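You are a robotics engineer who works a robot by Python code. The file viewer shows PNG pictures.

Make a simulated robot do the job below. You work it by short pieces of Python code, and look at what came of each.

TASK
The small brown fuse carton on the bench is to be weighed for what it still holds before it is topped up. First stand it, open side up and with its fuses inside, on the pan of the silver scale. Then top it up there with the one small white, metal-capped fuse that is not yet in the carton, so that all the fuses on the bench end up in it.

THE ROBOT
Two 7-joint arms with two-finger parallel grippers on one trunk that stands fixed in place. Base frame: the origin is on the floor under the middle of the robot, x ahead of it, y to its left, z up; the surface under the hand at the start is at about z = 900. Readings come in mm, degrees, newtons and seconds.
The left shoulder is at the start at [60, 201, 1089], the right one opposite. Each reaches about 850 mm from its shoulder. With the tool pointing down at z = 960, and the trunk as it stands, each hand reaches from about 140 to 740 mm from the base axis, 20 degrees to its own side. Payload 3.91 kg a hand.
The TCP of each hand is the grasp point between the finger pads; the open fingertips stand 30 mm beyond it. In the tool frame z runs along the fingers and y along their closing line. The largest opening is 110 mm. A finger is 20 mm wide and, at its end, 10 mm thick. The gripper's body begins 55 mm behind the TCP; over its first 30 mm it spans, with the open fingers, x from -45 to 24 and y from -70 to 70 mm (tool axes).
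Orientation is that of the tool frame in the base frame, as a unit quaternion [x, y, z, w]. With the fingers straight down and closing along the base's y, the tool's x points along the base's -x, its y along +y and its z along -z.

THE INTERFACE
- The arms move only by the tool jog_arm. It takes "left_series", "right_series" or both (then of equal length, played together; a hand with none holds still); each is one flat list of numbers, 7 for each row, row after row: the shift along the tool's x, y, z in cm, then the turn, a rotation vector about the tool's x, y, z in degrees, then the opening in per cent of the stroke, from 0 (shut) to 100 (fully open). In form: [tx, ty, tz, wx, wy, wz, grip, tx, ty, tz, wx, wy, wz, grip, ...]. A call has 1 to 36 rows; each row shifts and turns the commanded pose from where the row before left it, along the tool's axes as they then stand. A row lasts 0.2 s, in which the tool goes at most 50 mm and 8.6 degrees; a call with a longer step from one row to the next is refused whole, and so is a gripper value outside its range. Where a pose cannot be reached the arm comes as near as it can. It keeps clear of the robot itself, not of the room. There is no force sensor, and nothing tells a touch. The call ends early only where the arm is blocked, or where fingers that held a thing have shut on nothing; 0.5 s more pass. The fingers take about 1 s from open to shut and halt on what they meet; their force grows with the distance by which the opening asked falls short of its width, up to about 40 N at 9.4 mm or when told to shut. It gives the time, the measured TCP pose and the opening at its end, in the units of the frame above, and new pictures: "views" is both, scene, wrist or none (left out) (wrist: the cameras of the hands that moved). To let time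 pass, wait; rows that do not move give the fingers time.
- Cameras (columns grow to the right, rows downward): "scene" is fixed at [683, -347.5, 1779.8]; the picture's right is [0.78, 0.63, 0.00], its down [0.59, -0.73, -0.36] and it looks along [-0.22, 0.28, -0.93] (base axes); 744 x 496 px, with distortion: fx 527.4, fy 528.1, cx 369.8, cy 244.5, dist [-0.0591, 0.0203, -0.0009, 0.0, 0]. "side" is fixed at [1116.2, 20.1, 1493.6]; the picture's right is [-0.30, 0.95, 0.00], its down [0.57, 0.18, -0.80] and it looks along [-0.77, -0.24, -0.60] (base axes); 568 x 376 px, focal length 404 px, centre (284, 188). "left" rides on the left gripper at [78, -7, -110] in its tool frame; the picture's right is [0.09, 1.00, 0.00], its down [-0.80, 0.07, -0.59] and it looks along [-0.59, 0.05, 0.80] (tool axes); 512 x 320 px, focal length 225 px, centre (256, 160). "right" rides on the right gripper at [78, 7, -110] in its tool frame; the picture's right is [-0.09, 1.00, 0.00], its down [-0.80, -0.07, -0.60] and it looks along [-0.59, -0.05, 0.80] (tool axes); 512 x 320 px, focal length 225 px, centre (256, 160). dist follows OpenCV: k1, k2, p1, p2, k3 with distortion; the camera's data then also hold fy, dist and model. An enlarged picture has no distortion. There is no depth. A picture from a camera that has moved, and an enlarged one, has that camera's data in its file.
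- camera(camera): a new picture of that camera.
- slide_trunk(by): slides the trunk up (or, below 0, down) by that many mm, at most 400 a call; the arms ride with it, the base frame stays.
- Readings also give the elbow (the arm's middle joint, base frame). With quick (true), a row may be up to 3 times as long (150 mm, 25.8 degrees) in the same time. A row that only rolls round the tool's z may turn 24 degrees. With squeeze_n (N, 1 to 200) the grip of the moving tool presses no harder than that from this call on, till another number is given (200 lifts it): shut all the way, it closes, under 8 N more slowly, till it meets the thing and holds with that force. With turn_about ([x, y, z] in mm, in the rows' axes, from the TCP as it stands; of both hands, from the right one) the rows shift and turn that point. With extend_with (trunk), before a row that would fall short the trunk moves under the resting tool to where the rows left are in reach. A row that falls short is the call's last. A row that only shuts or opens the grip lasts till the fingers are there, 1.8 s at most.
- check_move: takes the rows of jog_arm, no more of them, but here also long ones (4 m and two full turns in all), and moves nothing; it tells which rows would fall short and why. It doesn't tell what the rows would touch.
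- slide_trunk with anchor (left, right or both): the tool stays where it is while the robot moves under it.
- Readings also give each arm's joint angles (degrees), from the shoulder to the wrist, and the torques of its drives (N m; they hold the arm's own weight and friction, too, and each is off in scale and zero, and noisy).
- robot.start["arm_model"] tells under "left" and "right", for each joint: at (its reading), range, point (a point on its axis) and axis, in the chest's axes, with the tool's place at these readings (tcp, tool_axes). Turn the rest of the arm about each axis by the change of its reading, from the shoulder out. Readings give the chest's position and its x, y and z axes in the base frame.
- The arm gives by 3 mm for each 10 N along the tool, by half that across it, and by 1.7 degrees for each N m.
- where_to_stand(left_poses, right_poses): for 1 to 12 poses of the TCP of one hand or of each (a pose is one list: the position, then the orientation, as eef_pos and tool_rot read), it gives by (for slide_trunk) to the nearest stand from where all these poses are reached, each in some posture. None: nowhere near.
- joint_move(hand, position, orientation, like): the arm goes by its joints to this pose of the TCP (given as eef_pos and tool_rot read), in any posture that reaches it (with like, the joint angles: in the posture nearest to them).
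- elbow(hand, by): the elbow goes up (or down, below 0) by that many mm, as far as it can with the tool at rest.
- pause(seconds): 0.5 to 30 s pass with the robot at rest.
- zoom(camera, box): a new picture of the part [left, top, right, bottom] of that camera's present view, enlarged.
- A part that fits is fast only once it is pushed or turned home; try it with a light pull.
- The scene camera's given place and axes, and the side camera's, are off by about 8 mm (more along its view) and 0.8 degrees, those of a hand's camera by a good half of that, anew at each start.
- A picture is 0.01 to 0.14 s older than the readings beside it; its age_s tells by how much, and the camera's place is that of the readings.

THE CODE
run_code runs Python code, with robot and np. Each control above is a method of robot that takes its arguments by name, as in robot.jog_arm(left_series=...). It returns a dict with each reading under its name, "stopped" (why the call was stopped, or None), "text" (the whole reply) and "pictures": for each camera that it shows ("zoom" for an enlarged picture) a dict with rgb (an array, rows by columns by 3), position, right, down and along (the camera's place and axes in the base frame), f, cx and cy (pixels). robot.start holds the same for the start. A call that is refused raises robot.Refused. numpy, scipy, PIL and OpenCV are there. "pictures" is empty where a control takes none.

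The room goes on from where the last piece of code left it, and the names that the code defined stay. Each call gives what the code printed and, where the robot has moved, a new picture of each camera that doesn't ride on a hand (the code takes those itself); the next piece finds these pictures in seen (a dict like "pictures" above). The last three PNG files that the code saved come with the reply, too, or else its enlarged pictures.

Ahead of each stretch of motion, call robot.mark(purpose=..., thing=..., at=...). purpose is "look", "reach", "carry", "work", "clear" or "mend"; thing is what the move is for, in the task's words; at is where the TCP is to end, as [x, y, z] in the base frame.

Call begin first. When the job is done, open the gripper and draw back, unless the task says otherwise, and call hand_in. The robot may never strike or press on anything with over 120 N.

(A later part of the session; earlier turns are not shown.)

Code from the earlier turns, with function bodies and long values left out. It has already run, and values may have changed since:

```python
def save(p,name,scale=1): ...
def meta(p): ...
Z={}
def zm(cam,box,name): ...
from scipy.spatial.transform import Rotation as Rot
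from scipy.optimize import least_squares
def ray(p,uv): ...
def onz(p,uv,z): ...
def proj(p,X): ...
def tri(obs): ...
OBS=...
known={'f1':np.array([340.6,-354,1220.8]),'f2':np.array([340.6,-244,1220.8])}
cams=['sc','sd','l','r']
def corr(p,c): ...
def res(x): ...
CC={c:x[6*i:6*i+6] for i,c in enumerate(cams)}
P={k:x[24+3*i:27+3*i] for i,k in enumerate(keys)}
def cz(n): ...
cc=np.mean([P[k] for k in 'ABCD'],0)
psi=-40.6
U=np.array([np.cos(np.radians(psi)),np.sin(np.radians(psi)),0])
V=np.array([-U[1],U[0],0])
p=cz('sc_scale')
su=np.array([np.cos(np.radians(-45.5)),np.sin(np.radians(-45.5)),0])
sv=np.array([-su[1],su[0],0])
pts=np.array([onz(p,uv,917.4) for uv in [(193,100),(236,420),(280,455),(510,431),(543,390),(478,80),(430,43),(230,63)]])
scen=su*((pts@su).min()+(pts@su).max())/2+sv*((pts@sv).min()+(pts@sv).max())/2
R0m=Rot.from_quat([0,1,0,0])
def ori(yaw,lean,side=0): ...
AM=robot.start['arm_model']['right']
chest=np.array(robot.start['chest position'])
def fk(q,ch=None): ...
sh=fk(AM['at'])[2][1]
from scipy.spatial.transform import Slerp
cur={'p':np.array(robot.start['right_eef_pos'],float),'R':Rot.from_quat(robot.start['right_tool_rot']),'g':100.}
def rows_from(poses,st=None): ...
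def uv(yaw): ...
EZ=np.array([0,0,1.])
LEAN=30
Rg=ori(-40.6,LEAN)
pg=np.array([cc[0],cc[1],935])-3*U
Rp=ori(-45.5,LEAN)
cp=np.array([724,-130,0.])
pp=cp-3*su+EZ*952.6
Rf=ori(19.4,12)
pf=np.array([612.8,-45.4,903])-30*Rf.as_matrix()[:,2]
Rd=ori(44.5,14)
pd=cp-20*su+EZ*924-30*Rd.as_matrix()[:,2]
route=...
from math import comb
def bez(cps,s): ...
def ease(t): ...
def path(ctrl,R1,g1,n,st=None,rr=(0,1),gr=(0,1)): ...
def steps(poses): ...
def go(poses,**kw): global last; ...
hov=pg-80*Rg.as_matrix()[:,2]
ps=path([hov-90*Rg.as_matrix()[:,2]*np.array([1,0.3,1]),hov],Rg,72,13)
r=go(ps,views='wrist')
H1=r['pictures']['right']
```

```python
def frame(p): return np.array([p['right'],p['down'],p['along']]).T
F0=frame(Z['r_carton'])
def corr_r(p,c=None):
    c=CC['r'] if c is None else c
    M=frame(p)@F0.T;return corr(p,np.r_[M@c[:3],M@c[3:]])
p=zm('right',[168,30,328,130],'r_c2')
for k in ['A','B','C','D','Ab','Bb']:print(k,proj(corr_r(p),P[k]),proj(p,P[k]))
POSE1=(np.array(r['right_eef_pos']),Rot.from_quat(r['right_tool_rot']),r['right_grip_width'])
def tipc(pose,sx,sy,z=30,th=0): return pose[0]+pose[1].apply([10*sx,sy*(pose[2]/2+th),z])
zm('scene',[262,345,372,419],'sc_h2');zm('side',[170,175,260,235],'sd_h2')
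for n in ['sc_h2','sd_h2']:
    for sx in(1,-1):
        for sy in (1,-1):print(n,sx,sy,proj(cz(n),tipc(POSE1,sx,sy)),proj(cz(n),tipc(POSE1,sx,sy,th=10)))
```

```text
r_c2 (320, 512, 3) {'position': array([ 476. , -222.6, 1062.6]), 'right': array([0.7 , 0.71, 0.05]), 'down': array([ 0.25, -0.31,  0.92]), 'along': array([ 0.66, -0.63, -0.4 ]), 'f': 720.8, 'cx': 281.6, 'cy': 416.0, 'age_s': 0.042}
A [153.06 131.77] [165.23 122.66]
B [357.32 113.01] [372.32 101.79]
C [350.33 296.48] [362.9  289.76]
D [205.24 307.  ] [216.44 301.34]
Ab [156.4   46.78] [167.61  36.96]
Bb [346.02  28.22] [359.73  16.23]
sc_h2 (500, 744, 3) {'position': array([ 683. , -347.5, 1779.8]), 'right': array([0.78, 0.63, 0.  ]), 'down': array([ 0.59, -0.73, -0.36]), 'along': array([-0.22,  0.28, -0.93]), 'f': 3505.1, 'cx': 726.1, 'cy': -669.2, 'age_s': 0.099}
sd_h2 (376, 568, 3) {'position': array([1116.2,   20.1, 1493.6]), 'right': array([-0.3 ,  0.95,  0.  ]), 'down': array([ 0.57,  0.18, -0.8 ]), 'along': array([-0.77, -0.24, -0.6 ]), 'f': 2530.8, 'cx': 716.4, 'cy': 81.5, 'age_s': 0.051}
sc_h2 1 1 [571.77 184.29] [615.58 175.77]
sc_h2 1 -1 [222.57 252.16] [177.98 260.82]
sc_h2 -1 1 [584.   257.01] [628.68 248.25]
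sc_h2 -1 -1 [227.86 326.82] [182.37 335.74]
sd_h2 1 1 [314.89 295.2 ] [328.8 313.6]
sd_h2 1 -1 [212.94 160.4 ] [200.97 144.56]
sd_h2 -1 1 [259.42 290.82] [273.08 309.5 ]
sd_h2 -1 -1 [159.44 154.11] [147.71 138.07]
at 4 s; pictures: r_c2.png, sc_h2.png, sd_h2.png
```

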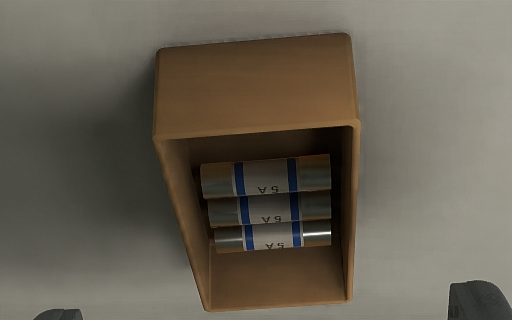

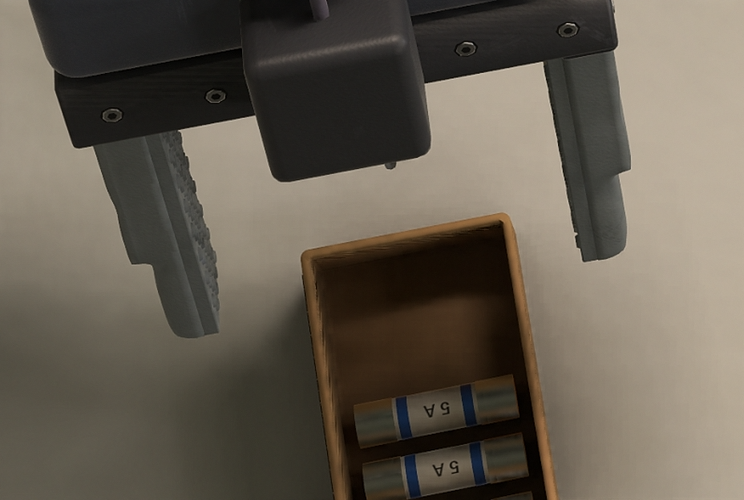

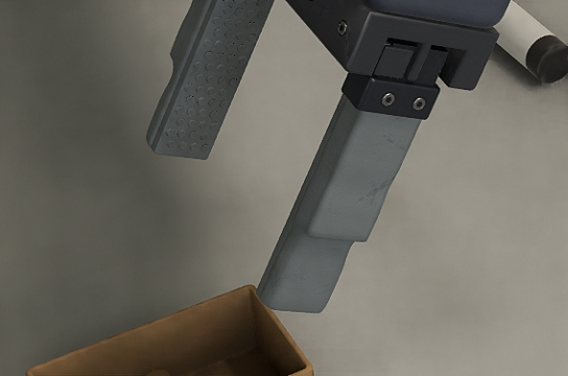

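```python
for k,u_ in {'A':(153,137),'B':(360,119),'C':(352,302),'D':(205,312),'Ab':(157,49),'Bb':(349,32)}.items(): OBS[k].append(('r_c2',u_))
OBS['g1']=[('sc_h2',(582,262)),('sd_h2',(256,291))];known['g1']=tipc(POSE1,-1,1)
OBS['g2']=[('sc_h2',(219,332)),('sd_h2',(155,154))];known['g2']=tipc(POSE1,-1,-1)
OBS['g3']=[('sd_h2',(207,160))];known['g3']=tipc(POSE1,1,-1)
def cam_c(n,C):
    c=n.split('_')[0];return corr_r(Z[n],C['r']) if c=='r' else corr(Z[n],C[c])
def cz(n): return cam_c(n,CC)
GROUPS=[['A','B','C','D'],['c1','c2','c3','c4','Ab','Bb'],['d1','d2','d3','d4']]
def BA(show=True):
    global CC,P
    keys=list(OBS)
    def res(x):
        C={c:x[6*i:6*i+6] for i,c in enumerate(cams)};X={k:x[24+3*i:27+3*i] for i,k in enumerate(keys)}
        cs={n:cam_c(n,C) for n in {n for k in keys for n,_ in OBS[k]}};r=[]
        for k in keys:
            for n,u_ in OBS[k]: r+=list((proj(cs[n],X[k])-u_)/1.8)
            if k in known: r+=list((X[k]-known[k])/1.0)
        for c in cams:
            s=(6,0.55) if c in('sc','sd') else (3,0.35)
            r+=list(C[c][:3]/s[0])+list(C[c][3:]/s[1])
        for g in GROUPS:
            z=np.array([X[k][2] for k in g]); r+=list((z-z.mean())/0.5)
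        return np.array(r)
    x0=np.concatenate([CC[c] for c in cams]+[P[k] if k in P else known[k] if k in known else tri(OBS[k])[0] for k in keys])
    s=least_squares(res,x0);x=s.x;sd=np.sqrt(np.diag(np.linalg.inv(s.jac.T@s.jac)))
    CC={c:x[6*i:6*i+6] for i,c in enumerate(cams)};P={k:x[24+3*i:27+3*i] for i,k in enumerate(keys)}
    print(s.cost,CC)
    if show:
        for i,k in enumerate(keys):print(k,P[k],sd[24+3*i:27+3*i],P[k]-known[k] if k in known else '')
BA()
cc=np.mean([P[k] for k in 'ABCD'],0);print(cc)
for a,b in ['AB','BC','CD','DA']: print(a,b,np.linalg.norm(P[a]-P[b]),np.degrees(np.arctan2(*(P[b]-P[a])[1::-1])))
```

```text
17.98317129170757 {'sc': array([-2.14,  1.1 , -2.34,  0.68, -0.46, -0.07]), 'sd': array([-1.31, -3.58,  0.42, -0.11, -0.14,  0.32]), 'l': array([-3.54, -1.28,  2.84, -0.38, -0.23, -0.46]), 'r': array([-3.71,  3.02, -0.88,  0.21, -0.14,  0.65])}
A [ 552.61 -327.14  930.03] [0.74 0.7  0.99] 
B [ 584.25 -289.69  929.96] [0.76 0.7  0.99] 
C [ 644.77 -341.04  929.85] [0.77 0.75 1.  ] 
D [ 612.51 -378.46  929.79] [0.75 0.75 1.  ] 
Ab [ 552.92 -327.22  900.69] [0.9  0.86 1.21] 
Bb [ 584.43 -290.08  900.61] [0.84 0.75 1.09] 
T [ 635.23 -105.53  920.24] [1.19 1.02 1.52] 
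d1 [644.66 -79.08 918.77] [1.24 1.05 1.37] 
d2 [686.91 -37.09 918.74] [1.35 1.14 1.39] 
d3 [703.69 -53.81 918.8 ] [1.33 1.13 1.39] 
d4 [661.11 -96.24 918.78] [1.22 1.04 1.37] 
F [612.21 -44.22 906.28] [1.16 1.02 1.59] 
c1 [ 248.76 -414.87  900.67] [1.71 1.34 1.24] 
c2 [ 304.33 -466.04  900.66] [1.3  1.23 1.22] 
c3 [ 217.49 -558.79  900.7 ] [1.88 1.66 1.25] 
c4 [ 161.99 -507.13  900.68] [2.07 1.67 1.25] 
ml [ 351.81 -320.81  917.39] [0.98 0.99 1.36] 
f1 [ 340.83 -354.52 1220.53] [0.76 0.7  0.74] [ 0.23 -0.52 -0.27]
f2 [ 341.26 -242.86 1220.69] [0.78 0.71 0.76] [ 0.66  1.14 -0.11]
g1 [ 609.66 -291.33  984.06] [0.65 0.62 0.77] [0.02 0.25 0.36]
g2 [ 557.78 -352.46  983.48] [0.61 0.59 0.76] [-0.75 -0.63 -0.13]
g3 [ 545.41 -341.22  973.91] [0.83 0.73 0.81] [ 0.07 -0.58  0.32]
[ 598.53 -334.08  929.91]
A B 49.01952891502414 49.8006241832584
B C 79.36812661232618 -40.30776526227617
C D 49.407222073709406 -130.76455567272237
D A 78.88273358815992 139.41170819614356
at 4 s; pictures: none, as the robot has not moved
```

```python
pg=np.array([cc[0],cc[1]-0.4,935.5])-3*U
robot.mark(purpose='reach',thing='small brown fuse carton',at=[float(v) for v in pg])
ps=path([pg],Rg,62,6)
ps+=[(pg,Rg,0)]
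r=go(ps,views='wrist',squeeze_n=10)
save(r['pictures']['right'],'h2.png',2)
zm('scene',[272,360,382,445],'sc_h3');zm('side',[160,195,260,270],'sd_h3');
```

```text
max step (np.float64(18.477049059127488), np.float64(5.622479457993681e-16))
stopped None t 7.5 pos [596.2, -332.4, 936.2] err [-0.06  0.13  0.7 ] rot err [-0.1   0.13 -0.03] grip 49.5
[7.2, 41.8, 1.2, 89.5, -68.0, 37.9, 82.4] [-5.62, -16.04, 0.89, -7.01, -0.18, -0.13, -0.1] [286.3, -313.0, 1315.9] [3.0, -0.9, 1089.4]
sc_h3 (500, 744, 3) {'position': array([ 683. , -347.5, 1779.8]), 'right': array([0.78, 0.63, 0.  ]), 'down': array([ 0.59, -0.73, -0.36]), 'along': array([-0.22,  0.28, -0.93]), 'f': 3041.3, 'cx': 621.6, 'cy': -667.8, 'age_s': 0.094}
sd_h3 (376, 568, 3) {'position': array([1116.2,   20.1, 1493.6]), 'right': array([-0.3 ,  0.95,  0.  ]), 'down': array([ 0.57,  0.18, -0.8 ]), 'along': array([-0.77, -0.24, -0.6 ]), 'f': 2024.6, 'cx': 655.0, 'cy': -35.1, 'age_s': 0.113}
at 8 s; pictures: scene, side, h2.png, sc_h3.png, sd_h3.png
```

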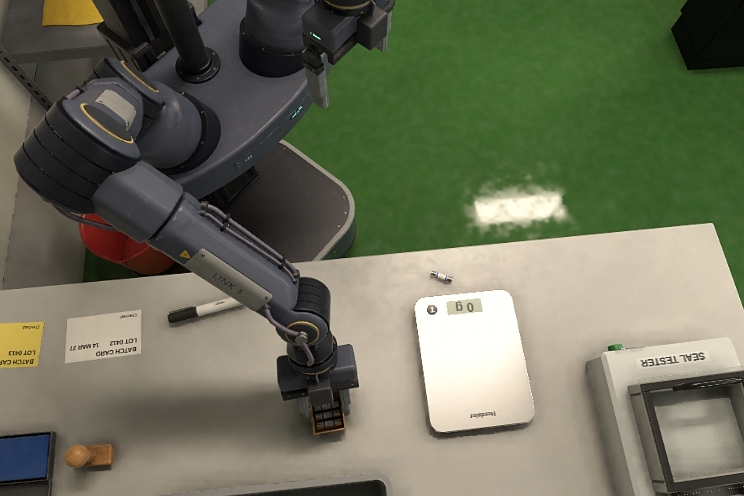

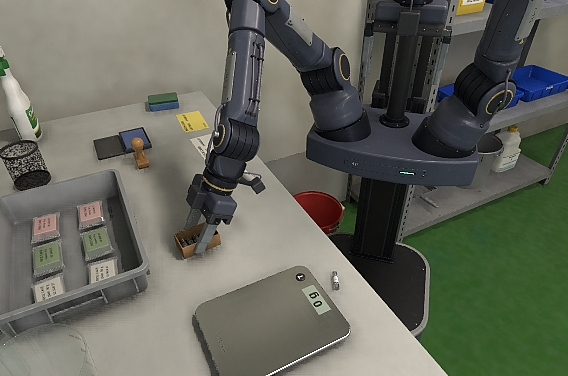

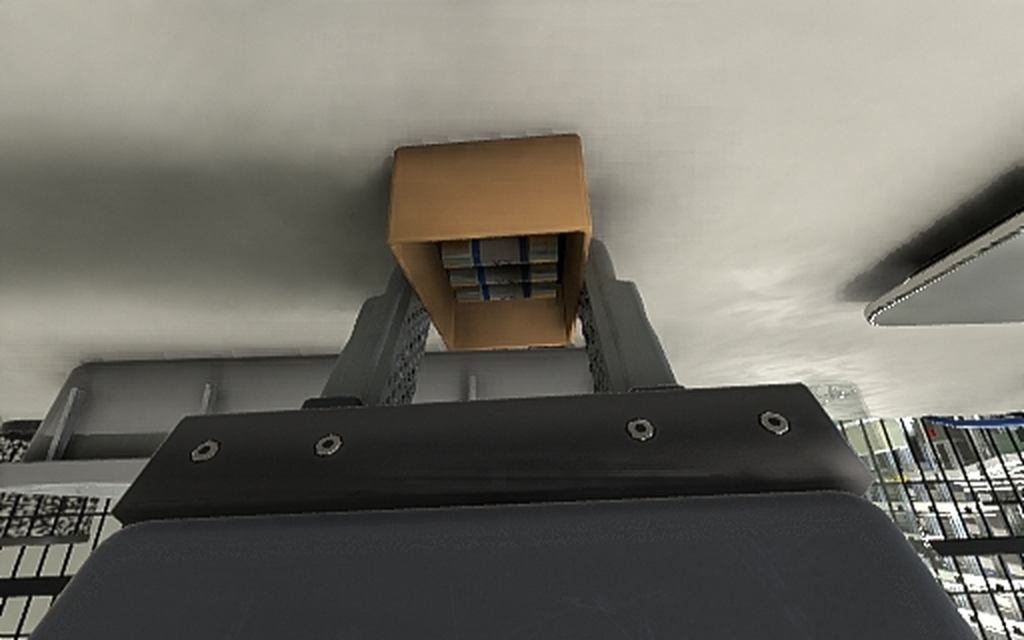

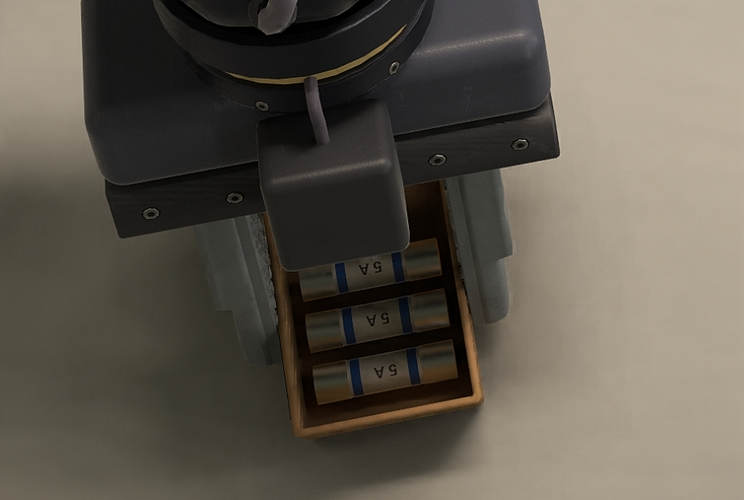

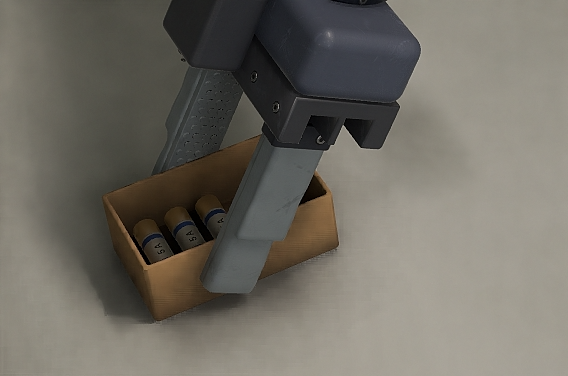

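```python
HG=r['pictures']['right'];ZG=r['right_eef_pos'][2]
cp=np.array([731,-129,0.]);pp=cp-3*su+EZ*(ZG+18.1)
n=18
ps=path([pg+EZ*95,pp+EZ*75-np.array([8,12,0]),pp+EZ*12],Rp,0,n,rr=(0.15,0.9))
ps2=[]
for i,(p_,R_,g_) in enumerate(ps):
    t=(i+1)/n;dip=7*(ease((t-0.15)/0.25)-ease((t-0.6)/0.38))
    ps2.append((p_,R_*Rot.from_euler('y',dip,degrees=True),0))
    print(p_,round(dip,1),ps2[-1][1].as_matrix()[:,2],round(np.linalg.norm(p_-205*ps2[-1][1].as_matrix()[:,2]-sh)))
chk=robot.check_move(right_series=rows_from(ps2))['text'];print(chk)
if 'every row' in chk:
    robot.mark(purpose='carry',thing='small brown fuse carton',at=[float(v) for v in pp])
    r=go(ps2,views='wrist')
    save(r['pictures']['right'],'h3.png',2)
    zm('scene',[400,285,560,440],'sc_h4');zm('side',[200,260,340,360],'sd_h4');
```

```text
[ 596.38 -332.34  940.58] 0.0 [ 0.38 -0.33 -0.87] 464
[ 597.16 -331.12  949.06] 0.0 [ 0.38 -0.33 -0.87] 465
[ 599.49 -327.51  960.23] 0.1 [ 0.38 -0.32 -0.87] 468
[ 604.18 -320.21  972.55] 1.3 [ 0.36 -0.31 -0.88] 477
[ 611.48 -308.88  984.21] 3.6 [ 0.33 -0.29 -0.9 ] 491
[ 621.   -294.09  994.04] 5.8 [ 0.31 -0.27 -0.91] 508
[ 632.15 -276.77 1001.61] 7.0 [ 0.29 -0.26 -0.92] 523
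[ 644.38 -257.78 1006.85] 7.0 [ 0.29 -0.26 -0.92] 536
[ 657.17 -237.93 1009.84] 7.0 [ 0.29 -0.27 -0.92] 550
[ 670.06 -217.92 1010.66] 7.0 [ 0.28 -0.27 -0.92] 564
[ 682.61 -198.46 1009.44] 7.0 [ 0.28 -0.27 -0.92] 578
[ 694.38 -180.19 1006.28] 6.5 [ 0.29 -0.28 -0.92] 591
[ 704.98 -163.78 1001.32] 5.4 [ 0.3  -0.29 -0.91] 601
[ 713.98 -149.85  994.73] 3.9 [ 0.31 -0.31 -0.9 ] 608
[ 720.97 -139.04  986.87] 2.3 [ 0.33 -0.33 -0.89] 613
[ 725.63 -131.86  978.51] 0.9 [ 0.34 -0.35 -0.87] 616
[ 728.03 -128.17  971.13] 0.2 [ 0.35 -0.36 -0.87] 617
[ 728.9  -126.86  966.3 ] 0.0 [ 0.35 -0.36 -0.87] 618
every row is in reach
max step (np.float64(23.812163928753804), np.float64(2.294605251585286))
stopped None t 11.6 pos [728.3, -125.9, 965.9] err [-0.6   0.96 -0.4 ] rot err [-0.15 -0.12 -0.09] grip 49.7
[-13.1, 71.9, 6.2, 37.6, -56.0, 68.2, 77.2] [-7.02, -22.08, 0.25, -7.9, -0.5, -0.32, -0.04] [372.0, -166.4, 1212.0] [3.1, 0.1, 1089.8]
sc_h4 (500, 744, 3) {'position': array([ 683. , -347.5, 1779.8]), 'right': array([0.78, 0.63, 0.  ]), 'down': array([ 0.59, -0.73, -0.36]), 'along': array([-0.22,  0.28, -0.93]), 'f': 1670.2, 'cx': 18.2, 'cy': -128.4, 'age_s': 0.079}
sd_h4 (376, 568, 3) {'position': array([1116.2,   20.1, 1493.6]), 'right': array([-0.3 ,  0.95,  0.  ]), 'down': array([ 0.57,  0.18, -0.8 ]), 'along': array([-0.77, -0.24, -0.6 ]), 'f': 1518.5, 'cx': 336.6, 'cy': -270.7, 'age_s': 0.099}
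at 12 s; pictures: scene, side, h3.png, sc_h4.png, sd_h4.png
```

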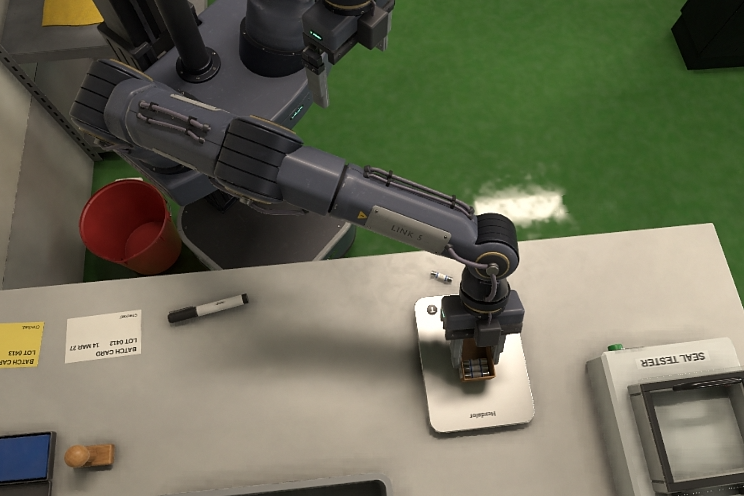

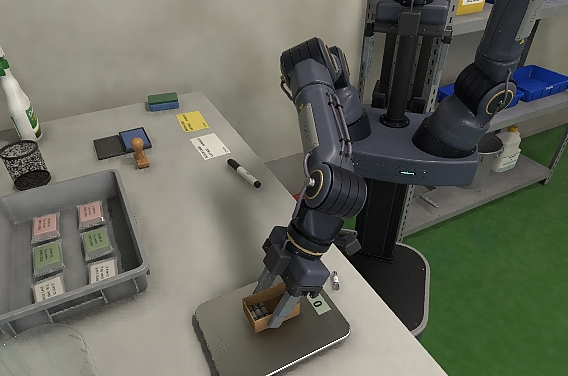

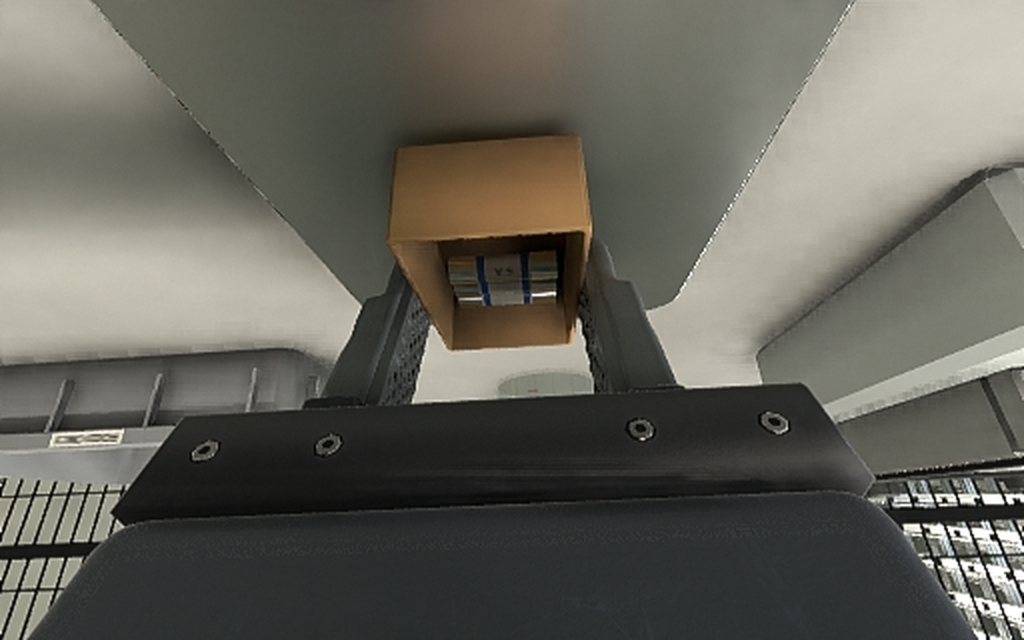

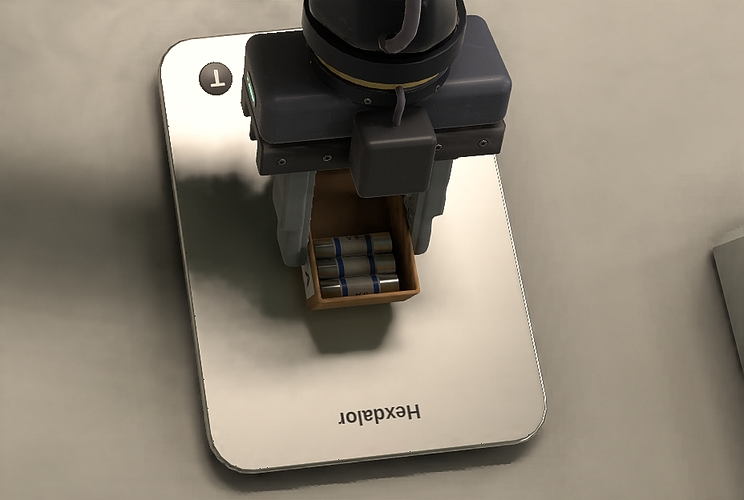

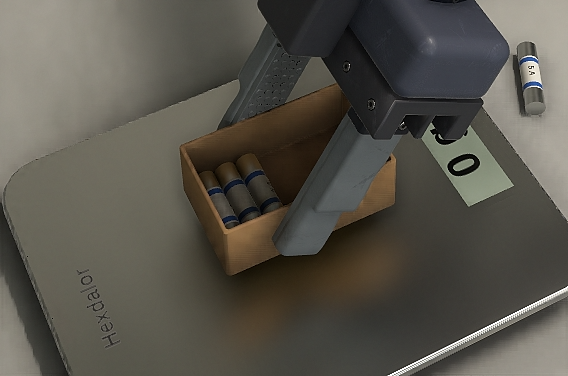

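```python
robot.mark(purpose='carry',thing='small brown fuse carton',at=[float(v) for v in pp])
r=go(path([pp],Rp,0,4),views='wrist')
save(r['pictures']['right'],'h4.png',2)
zm('side',[200,260,340,360],'sd_h5');
```

```text
max step (np.float64(3.994112549695502), np.float64(0.0))
stopped None t 12.7 pos [728.7, -126.0, 954.7] err [-0.2   0.86  0.4 ] rot err [-0.15 -0.12 -0.09] grip 49.7
[-12.8, 72.7, 5.8, 38.0, -56.1, 67.1, 78.0] [-7.03, -22.05, 0.31, -8.0, -0.57, -0.32, -0.06] [372.4, -167.4, 1208.6] [3.1, 0.1, 1089.8]
sd_h5 (376, 568, 3) {'position': array([1116.2,   20.1, 1493.6]), 'right': array([-0.3 ,  0.95,  0.  ]), 'down': array([ 0.57,  0.18, -0.8 ]), 'along': array([-0.77, -0.24, -0.6 ]), 'f': 1518.5, 'cx': 336.6, 'cy': -270.7, 'age_s': 0.116}
at 13 s; pictures: scene, side, h4.png, sd_h5.png
```

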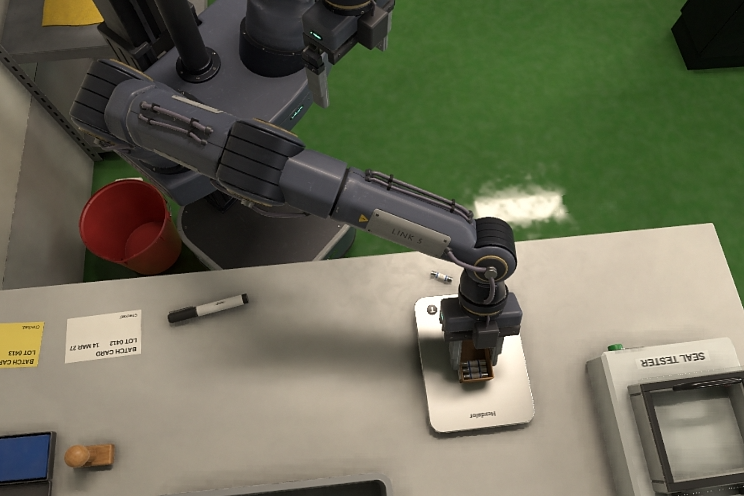

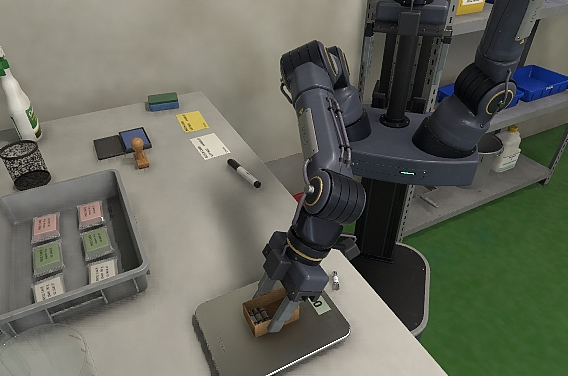

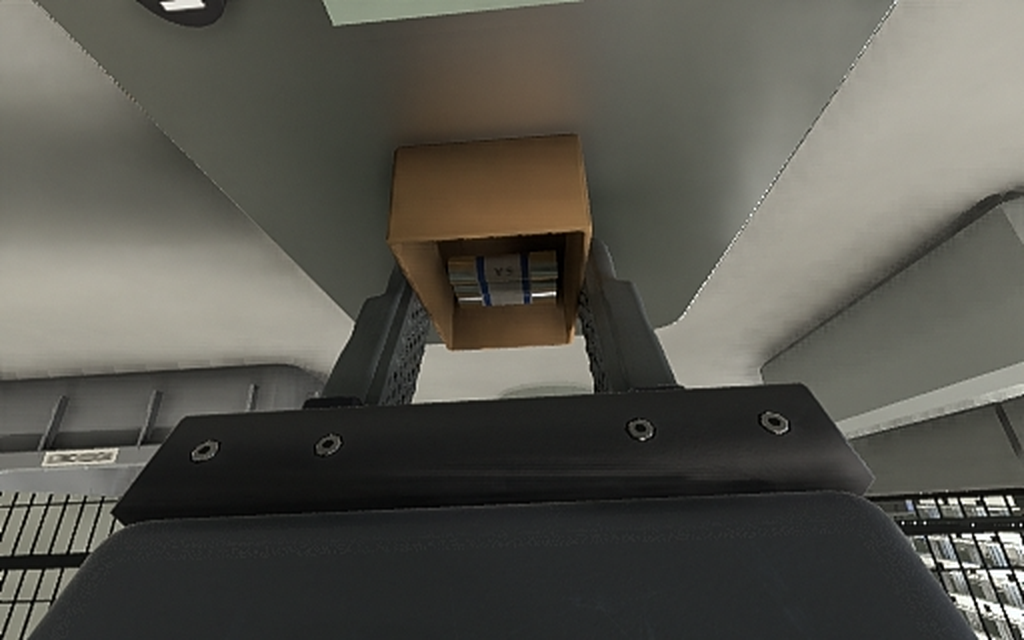

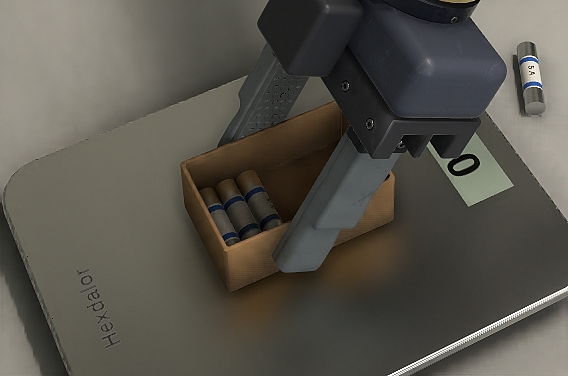

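```python
import time
time.sleep(0.5)
p=zm('right',[60,0,316,160],'r_c5')
for k in ['T','d3','d4']:print(k,proj(corr_r(p),P[k]))
zm('left',[165,135,261,195],'l_5');zm('side',[230,275,340,345],'sd_h6');
```

```text
r_c5 (320, 512, 3) {'position': array([ 647.1,  -33.7, 1010.5]), 'right': array([0.77, 0.64, 0.04]), 'down': array([ 0.23, -0.33,  0.92]), 'along': array([ 0.6 , -0.69, -0.4 ]), 'f': 450.5, 'cx': 392.0, 'cy': 320.0, 'age_s': 0.04}
T [ 39.41 -11.59]
d3 [513.73   2.85]
d4 [207.88  33.71]
l_5 (320, 512, 3) {'position': array([ 300.8,   -2.8, 1351. ]), 'right': array([-0.09,  1.  ,  0.  ]), 'down': array([0.8 , 0.07, 0.59]), 'along': array([ 0.59,  0.05, -0.81]), 'f': 1201.3, 'cx': 485.3, 'cy': 133.3, 'age_s': 0.027}
sd_h6 (376, 568, 3) {'position': array([1116.2,   20.1, 1493.6]), 'right': array([-0.3 ,  0.95,  0.  ]), 'down': array([ 0.57,  0.18, -0.8 ]), 'along': array([-0.77, -0.24, -0.6 ]), 'f': 2085.3, 'cx': 278.8, 'cy': -442.0, 'age_s': 0.116}
at 13 s; pictures: r_c5.png, l_5.png, sd_h6.png
```

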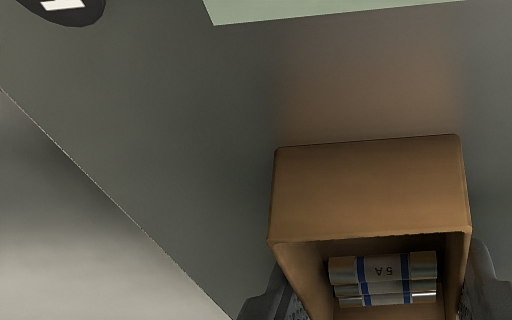

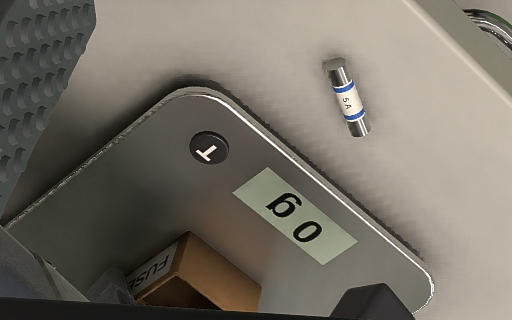

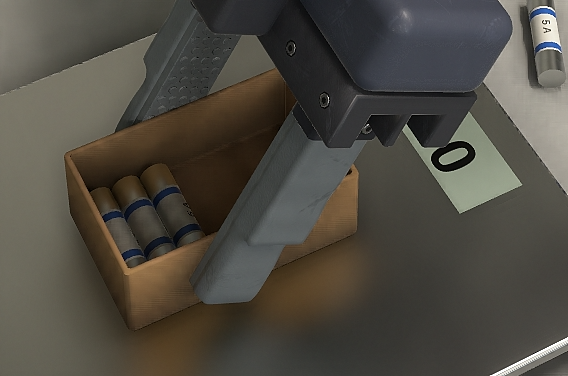

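```python
OBS['d4'].append(('r_c5',(213,26)))
BA(False);print(P['d4'],P['Ab'],P['F'])
pp=pp-EZ*1.5
robot.mark(purpose='carry',thing='small brown fuse carton',at=[float(v) for v in pp])
r=go([(pp,Rp,0)])
zm('left',[165,135,261,195],'l_5');
```

```text
19.49213712806589 {'sc': array([-1.13,  2.17, -1.5 ,  0.6 , -0.4 , -0.02]), 'sd': array([-0.36, -2.21,  0.73, -0.17, -0.14,  0.34]), 'l': array([-4.24, -0.47,  2.87, -0.48, -0.18, -0.38]), 'r': array([-3.85,  2.79, -0.4 ,  0.18, -0.08,  0.69])}
[661.07 -95.51 917.29] [ 552.7  -327.52  900.24] [611.9  -43.9  905.11]
max step (np.float64(1.5000000000000004), np.float64(0.0))
stopped None t 13.2 pos [728.6, -125.9, 954.2] err [-0.3   0.96  1.4 ] rot err [-0.15 -0.12 -0.09] grip 49.7
[-12.8, 72.7, 5.8, 38.2, -56.1, 66.9, 78.0] [-6.59, -21.07, 0.12, -7.52, -0.41, -0.17, -0.06] [372.4, -167.4, 1208.6] [3.1, 0.1, 1089.8]
l_5 (320, 512, 3) {'position': array([ 300.7,   -2.8, 1351.1]), 'right': array([-0.09,  1.  ,  0.  ]), 'down': array([0.8 , 0.07, 0.59]), 'along': array([ 0.59,  0.05, -0.81]), 'f': 1201.3, 'cx': 485.3, 'cy': 133.3, 'age_s': 0.044}
at 13 s; pictures: scene, side, l_5.png
```

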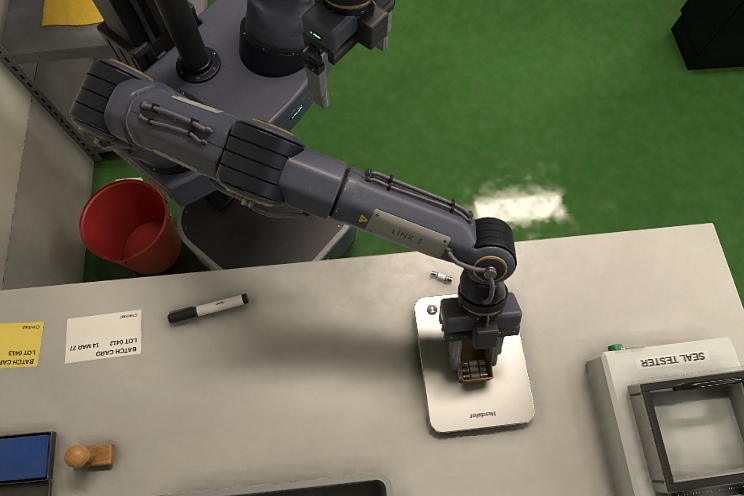

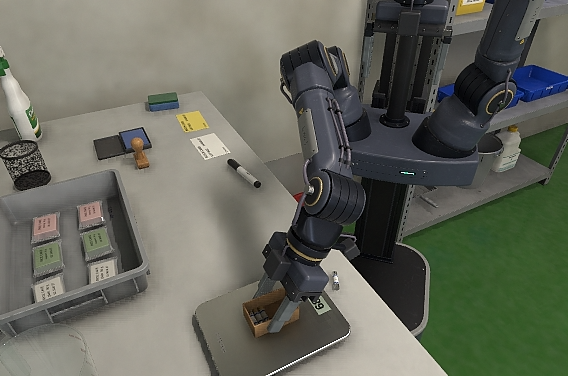

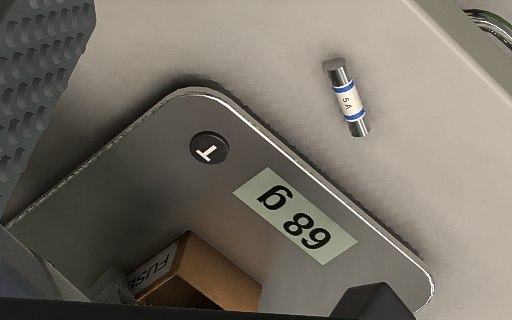

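```python
up=pp-46*Rp.as_matrix()[:,2]
robot.mark(purpose='clear',thing='small brown fuse carton',at=[float(v) for v in up])
ps=[(pp,Rp,64)]+path([up],Rp,64,4,st={'p':pp,'R':Rp,'g':64})
r=go(ps)
Rf=ori(19.4,10);pf=np.array([612.0,-44.0,903.3])-30*Rf.as_matrix()[:,2]
hf=pf-40*Rf.as_matrix()[:,2]
ps=path([up-40*Rp.as_matrix()[:,2],hf+EZ*55,hf],Rf,26,13,gr=(0.25,0.8))
chk=robot.check_move(right_series=rows_from(ps))['text'];print(chk,steps(ps))
if 'every row' in chk and r['stopped'] is None and r['right_grip_width']>65:
    robot.mark(purpose='reach',thing='small white metal-capped fuse',at=[float(v) for v in pf])
    r=go(ps,views='wrist')
    save(r['pictures']['right'],'h5.png',2)
    zm('scene',[425,325,525,392],'sc_h7');zm('side',[230,235,370,345],'sd_h7');
```

```text
max step (np.float64(15.310764773832478), np.float64(0.0))
stopped None t 15.5 pos [710.9, -108.6, 990.5] err [-1.88  1.86 -2.14] rot err [-0.04 -0.16 -0.06] grip 70.6
[-15.7, 68.2, 5.7, 41.9, -55.2, 69.8, 79.4] [-6.98, -21.57, 0.36, -8.18, -0.52, -0.28, -0.06] [360.3, -166.1, 1235.8] [3.1, 0.1, 1089.8]
every row is in reach (np.float64(17.65821335785445), np.float64(6.9677910289621545))
max step (np.float64(17.65821335785445), np.float64(6.9677910289621545))
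stopped None t 18.5 pos [600.3, -45.8, 972.0] err [-0.23  2.24 -0.24] rot err [-0.08 -0.02  0.01] grip 34.6
[-3.8, 55.8, 26.6, 70.2, -47.2, 62.5, 22.4] [-6.08, -19.06, 2.46, -6.06, 0.09, -0.25, -0.04] [336.7, -248.1, 1274.1] [2.3, -0.0, 1087.8]
sc_h7 (500, 744, 3) {'position': array([ 683. , -347.5, 1779.8]), 'right': array([0.78, 0.63, 0.  ]), 'down': array([ 0.59, -0.73, -0.36]), 'along': array([-0.22,  0.28, -0.93]), 'f': 3864.7, 'cx': -405.5, 'cy': -590.6, 'age_s': 0.116}
sd_h7 (376, 568, 3) {'position': array([1116.2,   20.1, 1493.6]), 'right': array([-0.3 ,  0.95,  0.  ]), 'down': array([ 0.57,  0.18, -0.8 ]), 'along': array([-0.77, -0.24, -0.6 ]), 'f': 1380.4, 'cx': 229.3, 'cy': -160.7, 'age_s': 0.069}
at 18 s; pictures: scene, side, h5.png, sc_h7.png, sd_h7.png
```

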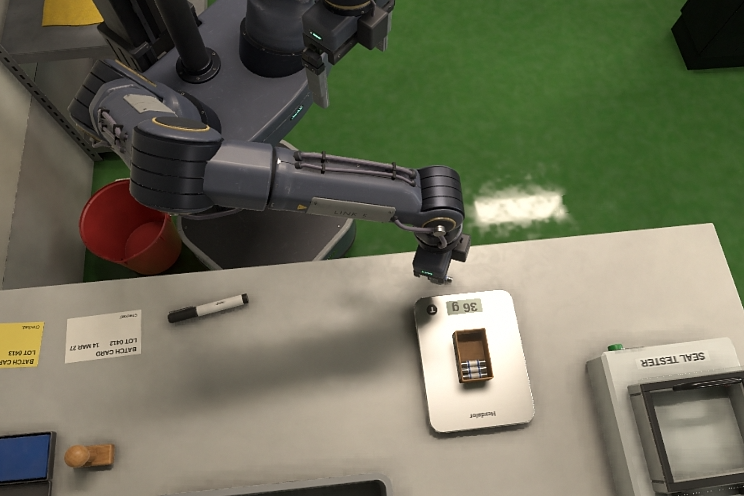

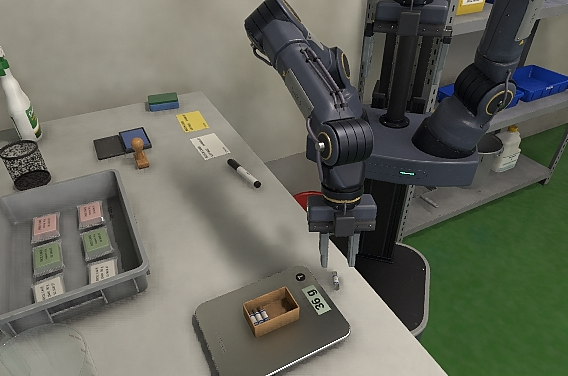

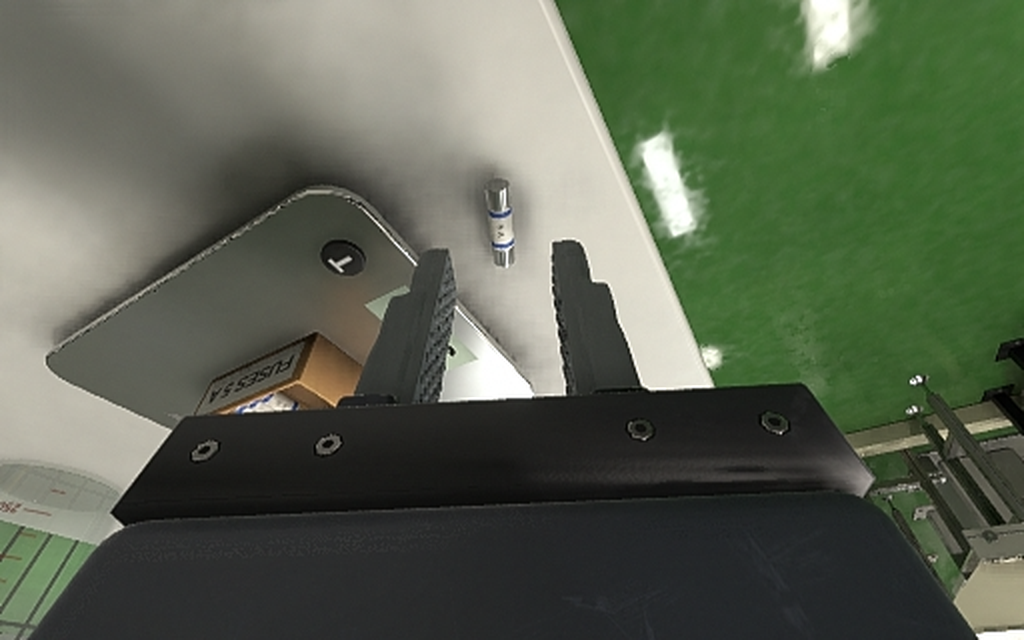

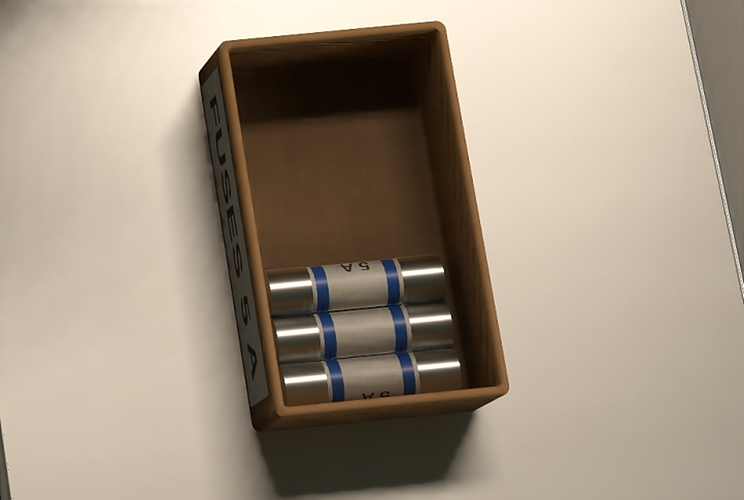

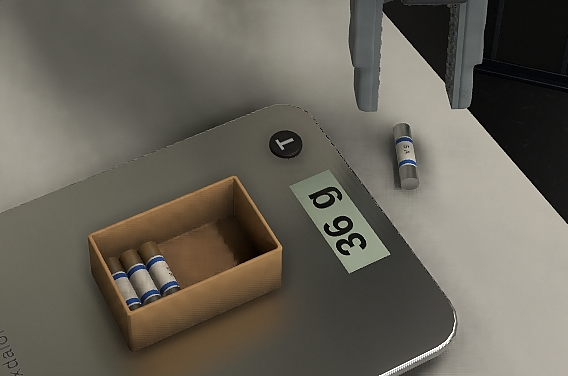

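```python
rr=robot.zoom(camera='right',box=[196,75,308,145]);print(rr['text'])
p=rr['pictures']['zoom'];Z['r_f']=p;save(p,'r_f.png',2)
print(proj(corr_r(p),P['F']))
p=zm('right',[90,110,250,210],'r_c8');save(p,'r_c8.png',2)
for k in ['T','d4']:print(k,proj(corr_r(p),P[k]))
zm('side',[295,238,385,298],'sd_f');
```

```text
4.57 times; it has an f, cx and cy of its own
[239.7  179.53]
r_c8 (320, 512, 3) {'position': array([ 506.2,  -70.9, 1068.1]), 'right': array([-0.25,  0.97,  0.01]), 'down': array([0.67, 0.17, 0.72]), 'along': array([ 0.7 ,  0.19, -0.69]), 'f': 720.8, 'cx': 531.2, 'cy': 160.0, 'age_s': 0.027}
T [255.93  67.02]
d4 [292.92 137.54]
sd_f (376, 568, 3) {'position': array([1116.2,   20.1, 1493.6]), 'right': array([-0.3 ,  0.95,  0.  ]), 'down': array([ 0.57,  0.18, -0.8 ]), 'along': array([-0.77, -0.24, -0.6 ]), 'f': 2530.8, 'cx': -66.9, 'cy': -313.3, 'age_s': 0.069}
at 18 s; pictures: r_f.png, r_c8.png, sd_f.png
```

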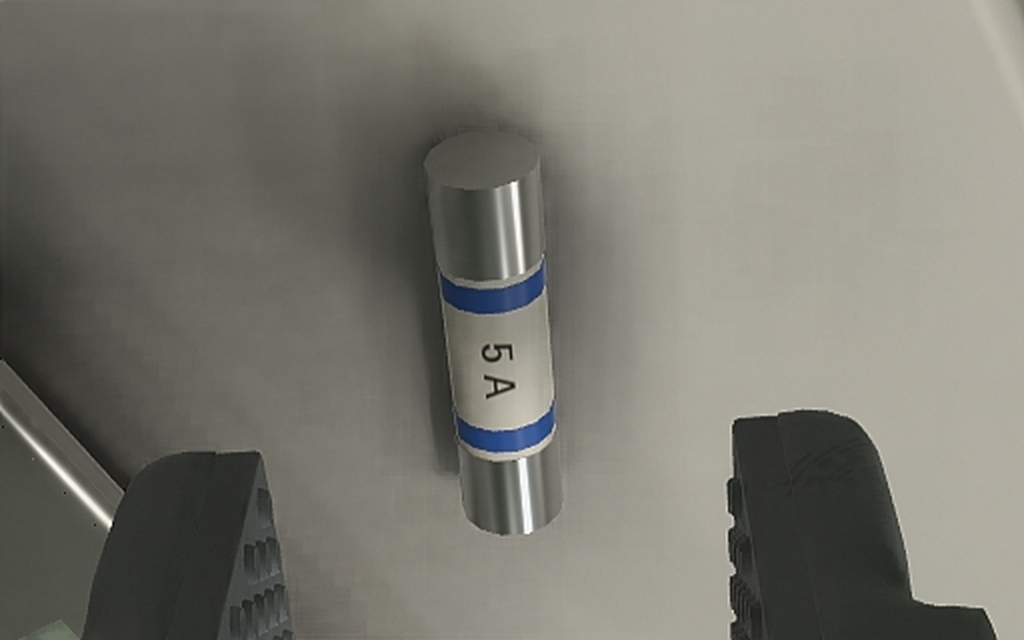

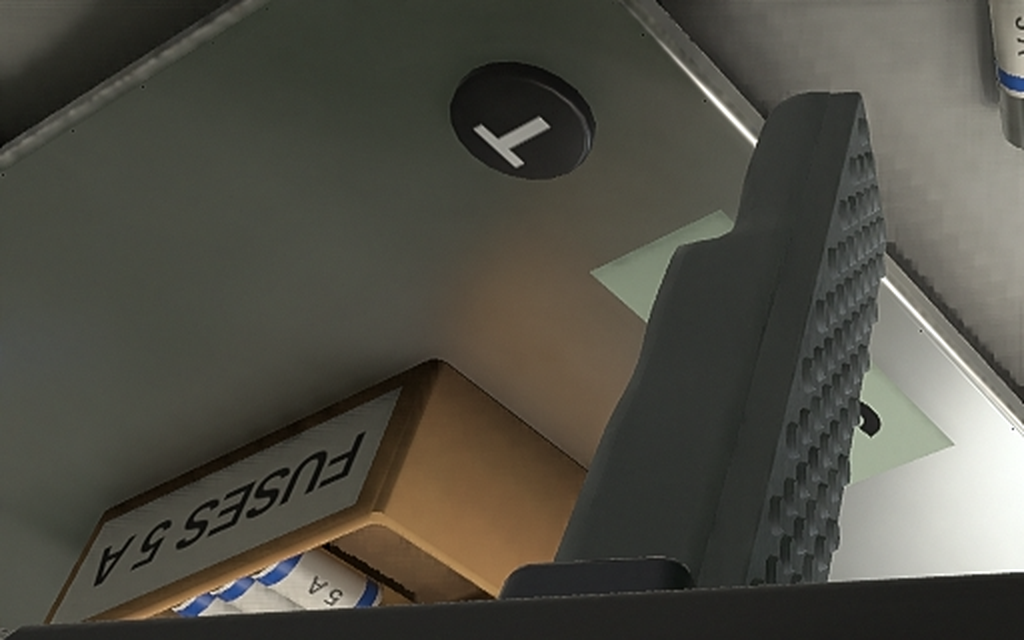

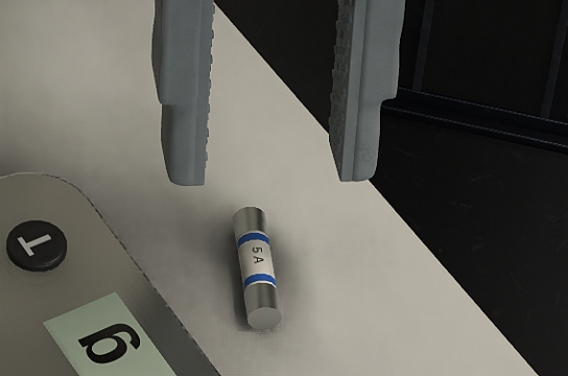

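```python
print(r['pictures']['right']['position'],Z['r_f']['position'],rr.keys())
POSE2=(np.array(r['right_eef_pos'])+Z['r_f']['position']-r['pictures']['right']['position'],Rot.from_quat(r['right_tool_rot']),0)
OBS['m1']=[('r_f',(248.5,217.8))];known['m1']=tipc(POSE2,1,0)
OBS['m2']=[('sd_f',(272,183))];known['m2']=tipc(POSE2,-1,0)
OBS['txt']=[('r_f',(248.5,186)),('sc_fuse',(342,214)),('sd_f',(257.5,254.5))]
OBS['e1']=[('r_f',(241,80)),('sc_fuse',(256,193))]
OBS['e2']=[('sd_f',(264.5,319)),('sc_fuse',(427,252))]
OBS['d4']+=[('r_c8',(295,136)),('sd_f',(42.5,321.5))]
OBS['d1']+=[('r_c8',(361,104.5)),('sd_f',(116,292.5))]
OBS['d2']+=[('r_c8',(478,222))]
OBS['A2']=[('sc_h7',(219,41)),('sd_h7',(236,176)),('r_c8',(188,256))]
OBS['B2']=[('sc_h7',(443,20)),('sd_h7',(283,246))]
OBS['C2']=[('sc_h7',(510,395)),('sd_h7',(129,315))]
OBS['D2']=[('sc_h7',(276,419)),('sd_h7',(88,235))]
OBS['A2b']=[('r_c8',(219,179)),('sc_h7',(198,73))]
GROUPS.append(['A2','B2','C2','D2']);GROUPS.append(['e1','e2'])
BA()
e=P['e2']-P['e1'];fc=(P['e1']+P['e2'])/2;print(fc,np.linalg.norm(e),np.degrees(np.arctan2(e[1],e[0])))
c2=np.mean([P[k+'2'] for k in 'ABCD'],0);print(c2)
for a,b in ['AB','BC','CD','DA']: print(a,b,np.linalg.norm(P[a+'2']-P[b+'2']),np.degrees(np.arctan2(*(P[b+'2']-P[a+'2'])[1::-1])))
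```

```text
[ 506.2  -70.9 1068.1] [ 506.2  -70.9 1068.1] dict_keys(['stopped', 'text', '4.57 times; it has an f, cx and cy of its own', 'pictures'])
24.96915824251948 {'sc': array([ 0.18,  2.66, -1.09,  0.57, -0.29,  0.04]), 'sd': array([ 0.  , -1.68,  1.37, -0.17, -0.13,  0.36]), 'l': array([-5.02, -0.33,  3.11, -0.51, -0.14, -0.35]), 'r': array([-4.12,  1.93,  0.02,  0.26, -0.01,  0.7 ])}
A [ 551.84 -327.66  929.33] [0.47 0.5  0.68] 
B [ 583.59 -290.04  929.22] [0.49 0.49 0.68] 
C [ 644.35 -341.41  929.09] [0.56 0.54 0.68] 
D [ 612.03 -379.    929.07] [0.55 0.55 0.68] 
Ab [ 552.06 -327.81  899.87] [0.65 0.7  0.95] 
Bb [ 583.74 -290.48  899.7 ] [0.58 0.56 0.79] 
T [ 634.31 -105.18  918.79] [0.8  0.73 1.23] 
d1 [643.57 -78.6  916.98] [0.58 0.53 0.77] 
d2 [686.03 -36.23 917.05] [0.77 0.65 0.83] 
d3 [702.88 -53.19 917.08] [0.86 0.78 0.87] 
d4 [660.25 -95.78 917.08] [0.45 0.49 0.74] 
F [611.04 -43.73 904.67] [0.59 0.62 1.23] 
c1 [ 246.72 -416.19  899.81] [1.31 1.06 0.99] 
c2 [ 302.86 -467.39  899.85] [0.93 0.96 0.97] 
c3 [ 215.36 -560.86  899.84] [1.46 1.28 1.  ] 
c4 [ 159.49 -509.08  899.81] [1.58 1.27 1.  ] 
ml [ 350.42 -321.61  916.98] [0.61 0.76 1.21] 
f1 [ 340.4  -354.68 1221.07] [0.73 0.67 0.7 ] [-0.2  -0.68  0.27]
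f2 [ 340.75 -242.74 1221.17] [0.74 0.65 0.71] [0.15 1.26 0.37]
g1 [ 609.36 -291.41  983.81] [0.51 0.48 0.71] [-0.28  0.18  0.11]
g2 [ 557.46 -352.73  983.35] [0.52 0.49 0.72] [-1.07 -0.9  -0.26]
g3 [ 545.41 -341.26  973.94] [0.81 0.68 0.77] [ 0.07 -0.62  0.35]
m1 [594.74 -47.18 939.89] [0.72 0.56 0.86] [-1.19  0.2  -0.83]
m2 [614.2  -41.06 944.5 ] [0.83 0.59 0.86] [-0.31 -0.22  0.31]
txt [610.38 -43.36 908.61] [0.5  0.53 0.87] 
e1 [592.96 -49.14 902.87] [0.52 0.55 1.01] 
e2 [628.85 -37.03 903.08] [0.6  0.59 1.  ] 
A2 [ 684.61 -117.49  946.55] [0.58 0.53 0.79] 
B2 [719.7  -82.8  946.77] [0.64 0.66 0.91] 
C2 [ 776.09 -139.74  946.6 ] [0.66 0.69 0.91] 
D2 [ 740.65 -174.79  946.48] [0.62 0.64 0.91] 
A2b [ 685.23 -117.9   916.78] [0.62 0.54 0.99] 
[610.9  -43.08 902.97] 37.883695110785055 18.637437528481744
[ 730.26 -128.71  946.6 ]
A B 49.345311989492544 44.67826241313674
B C 80.14191062888828 -45.28221610700773
C D 49.843156871316886 -135.31775109714516
D A 80.14642317471397 134.36162503040165
at 18 s; pictures: none, as the robot has not moved
```

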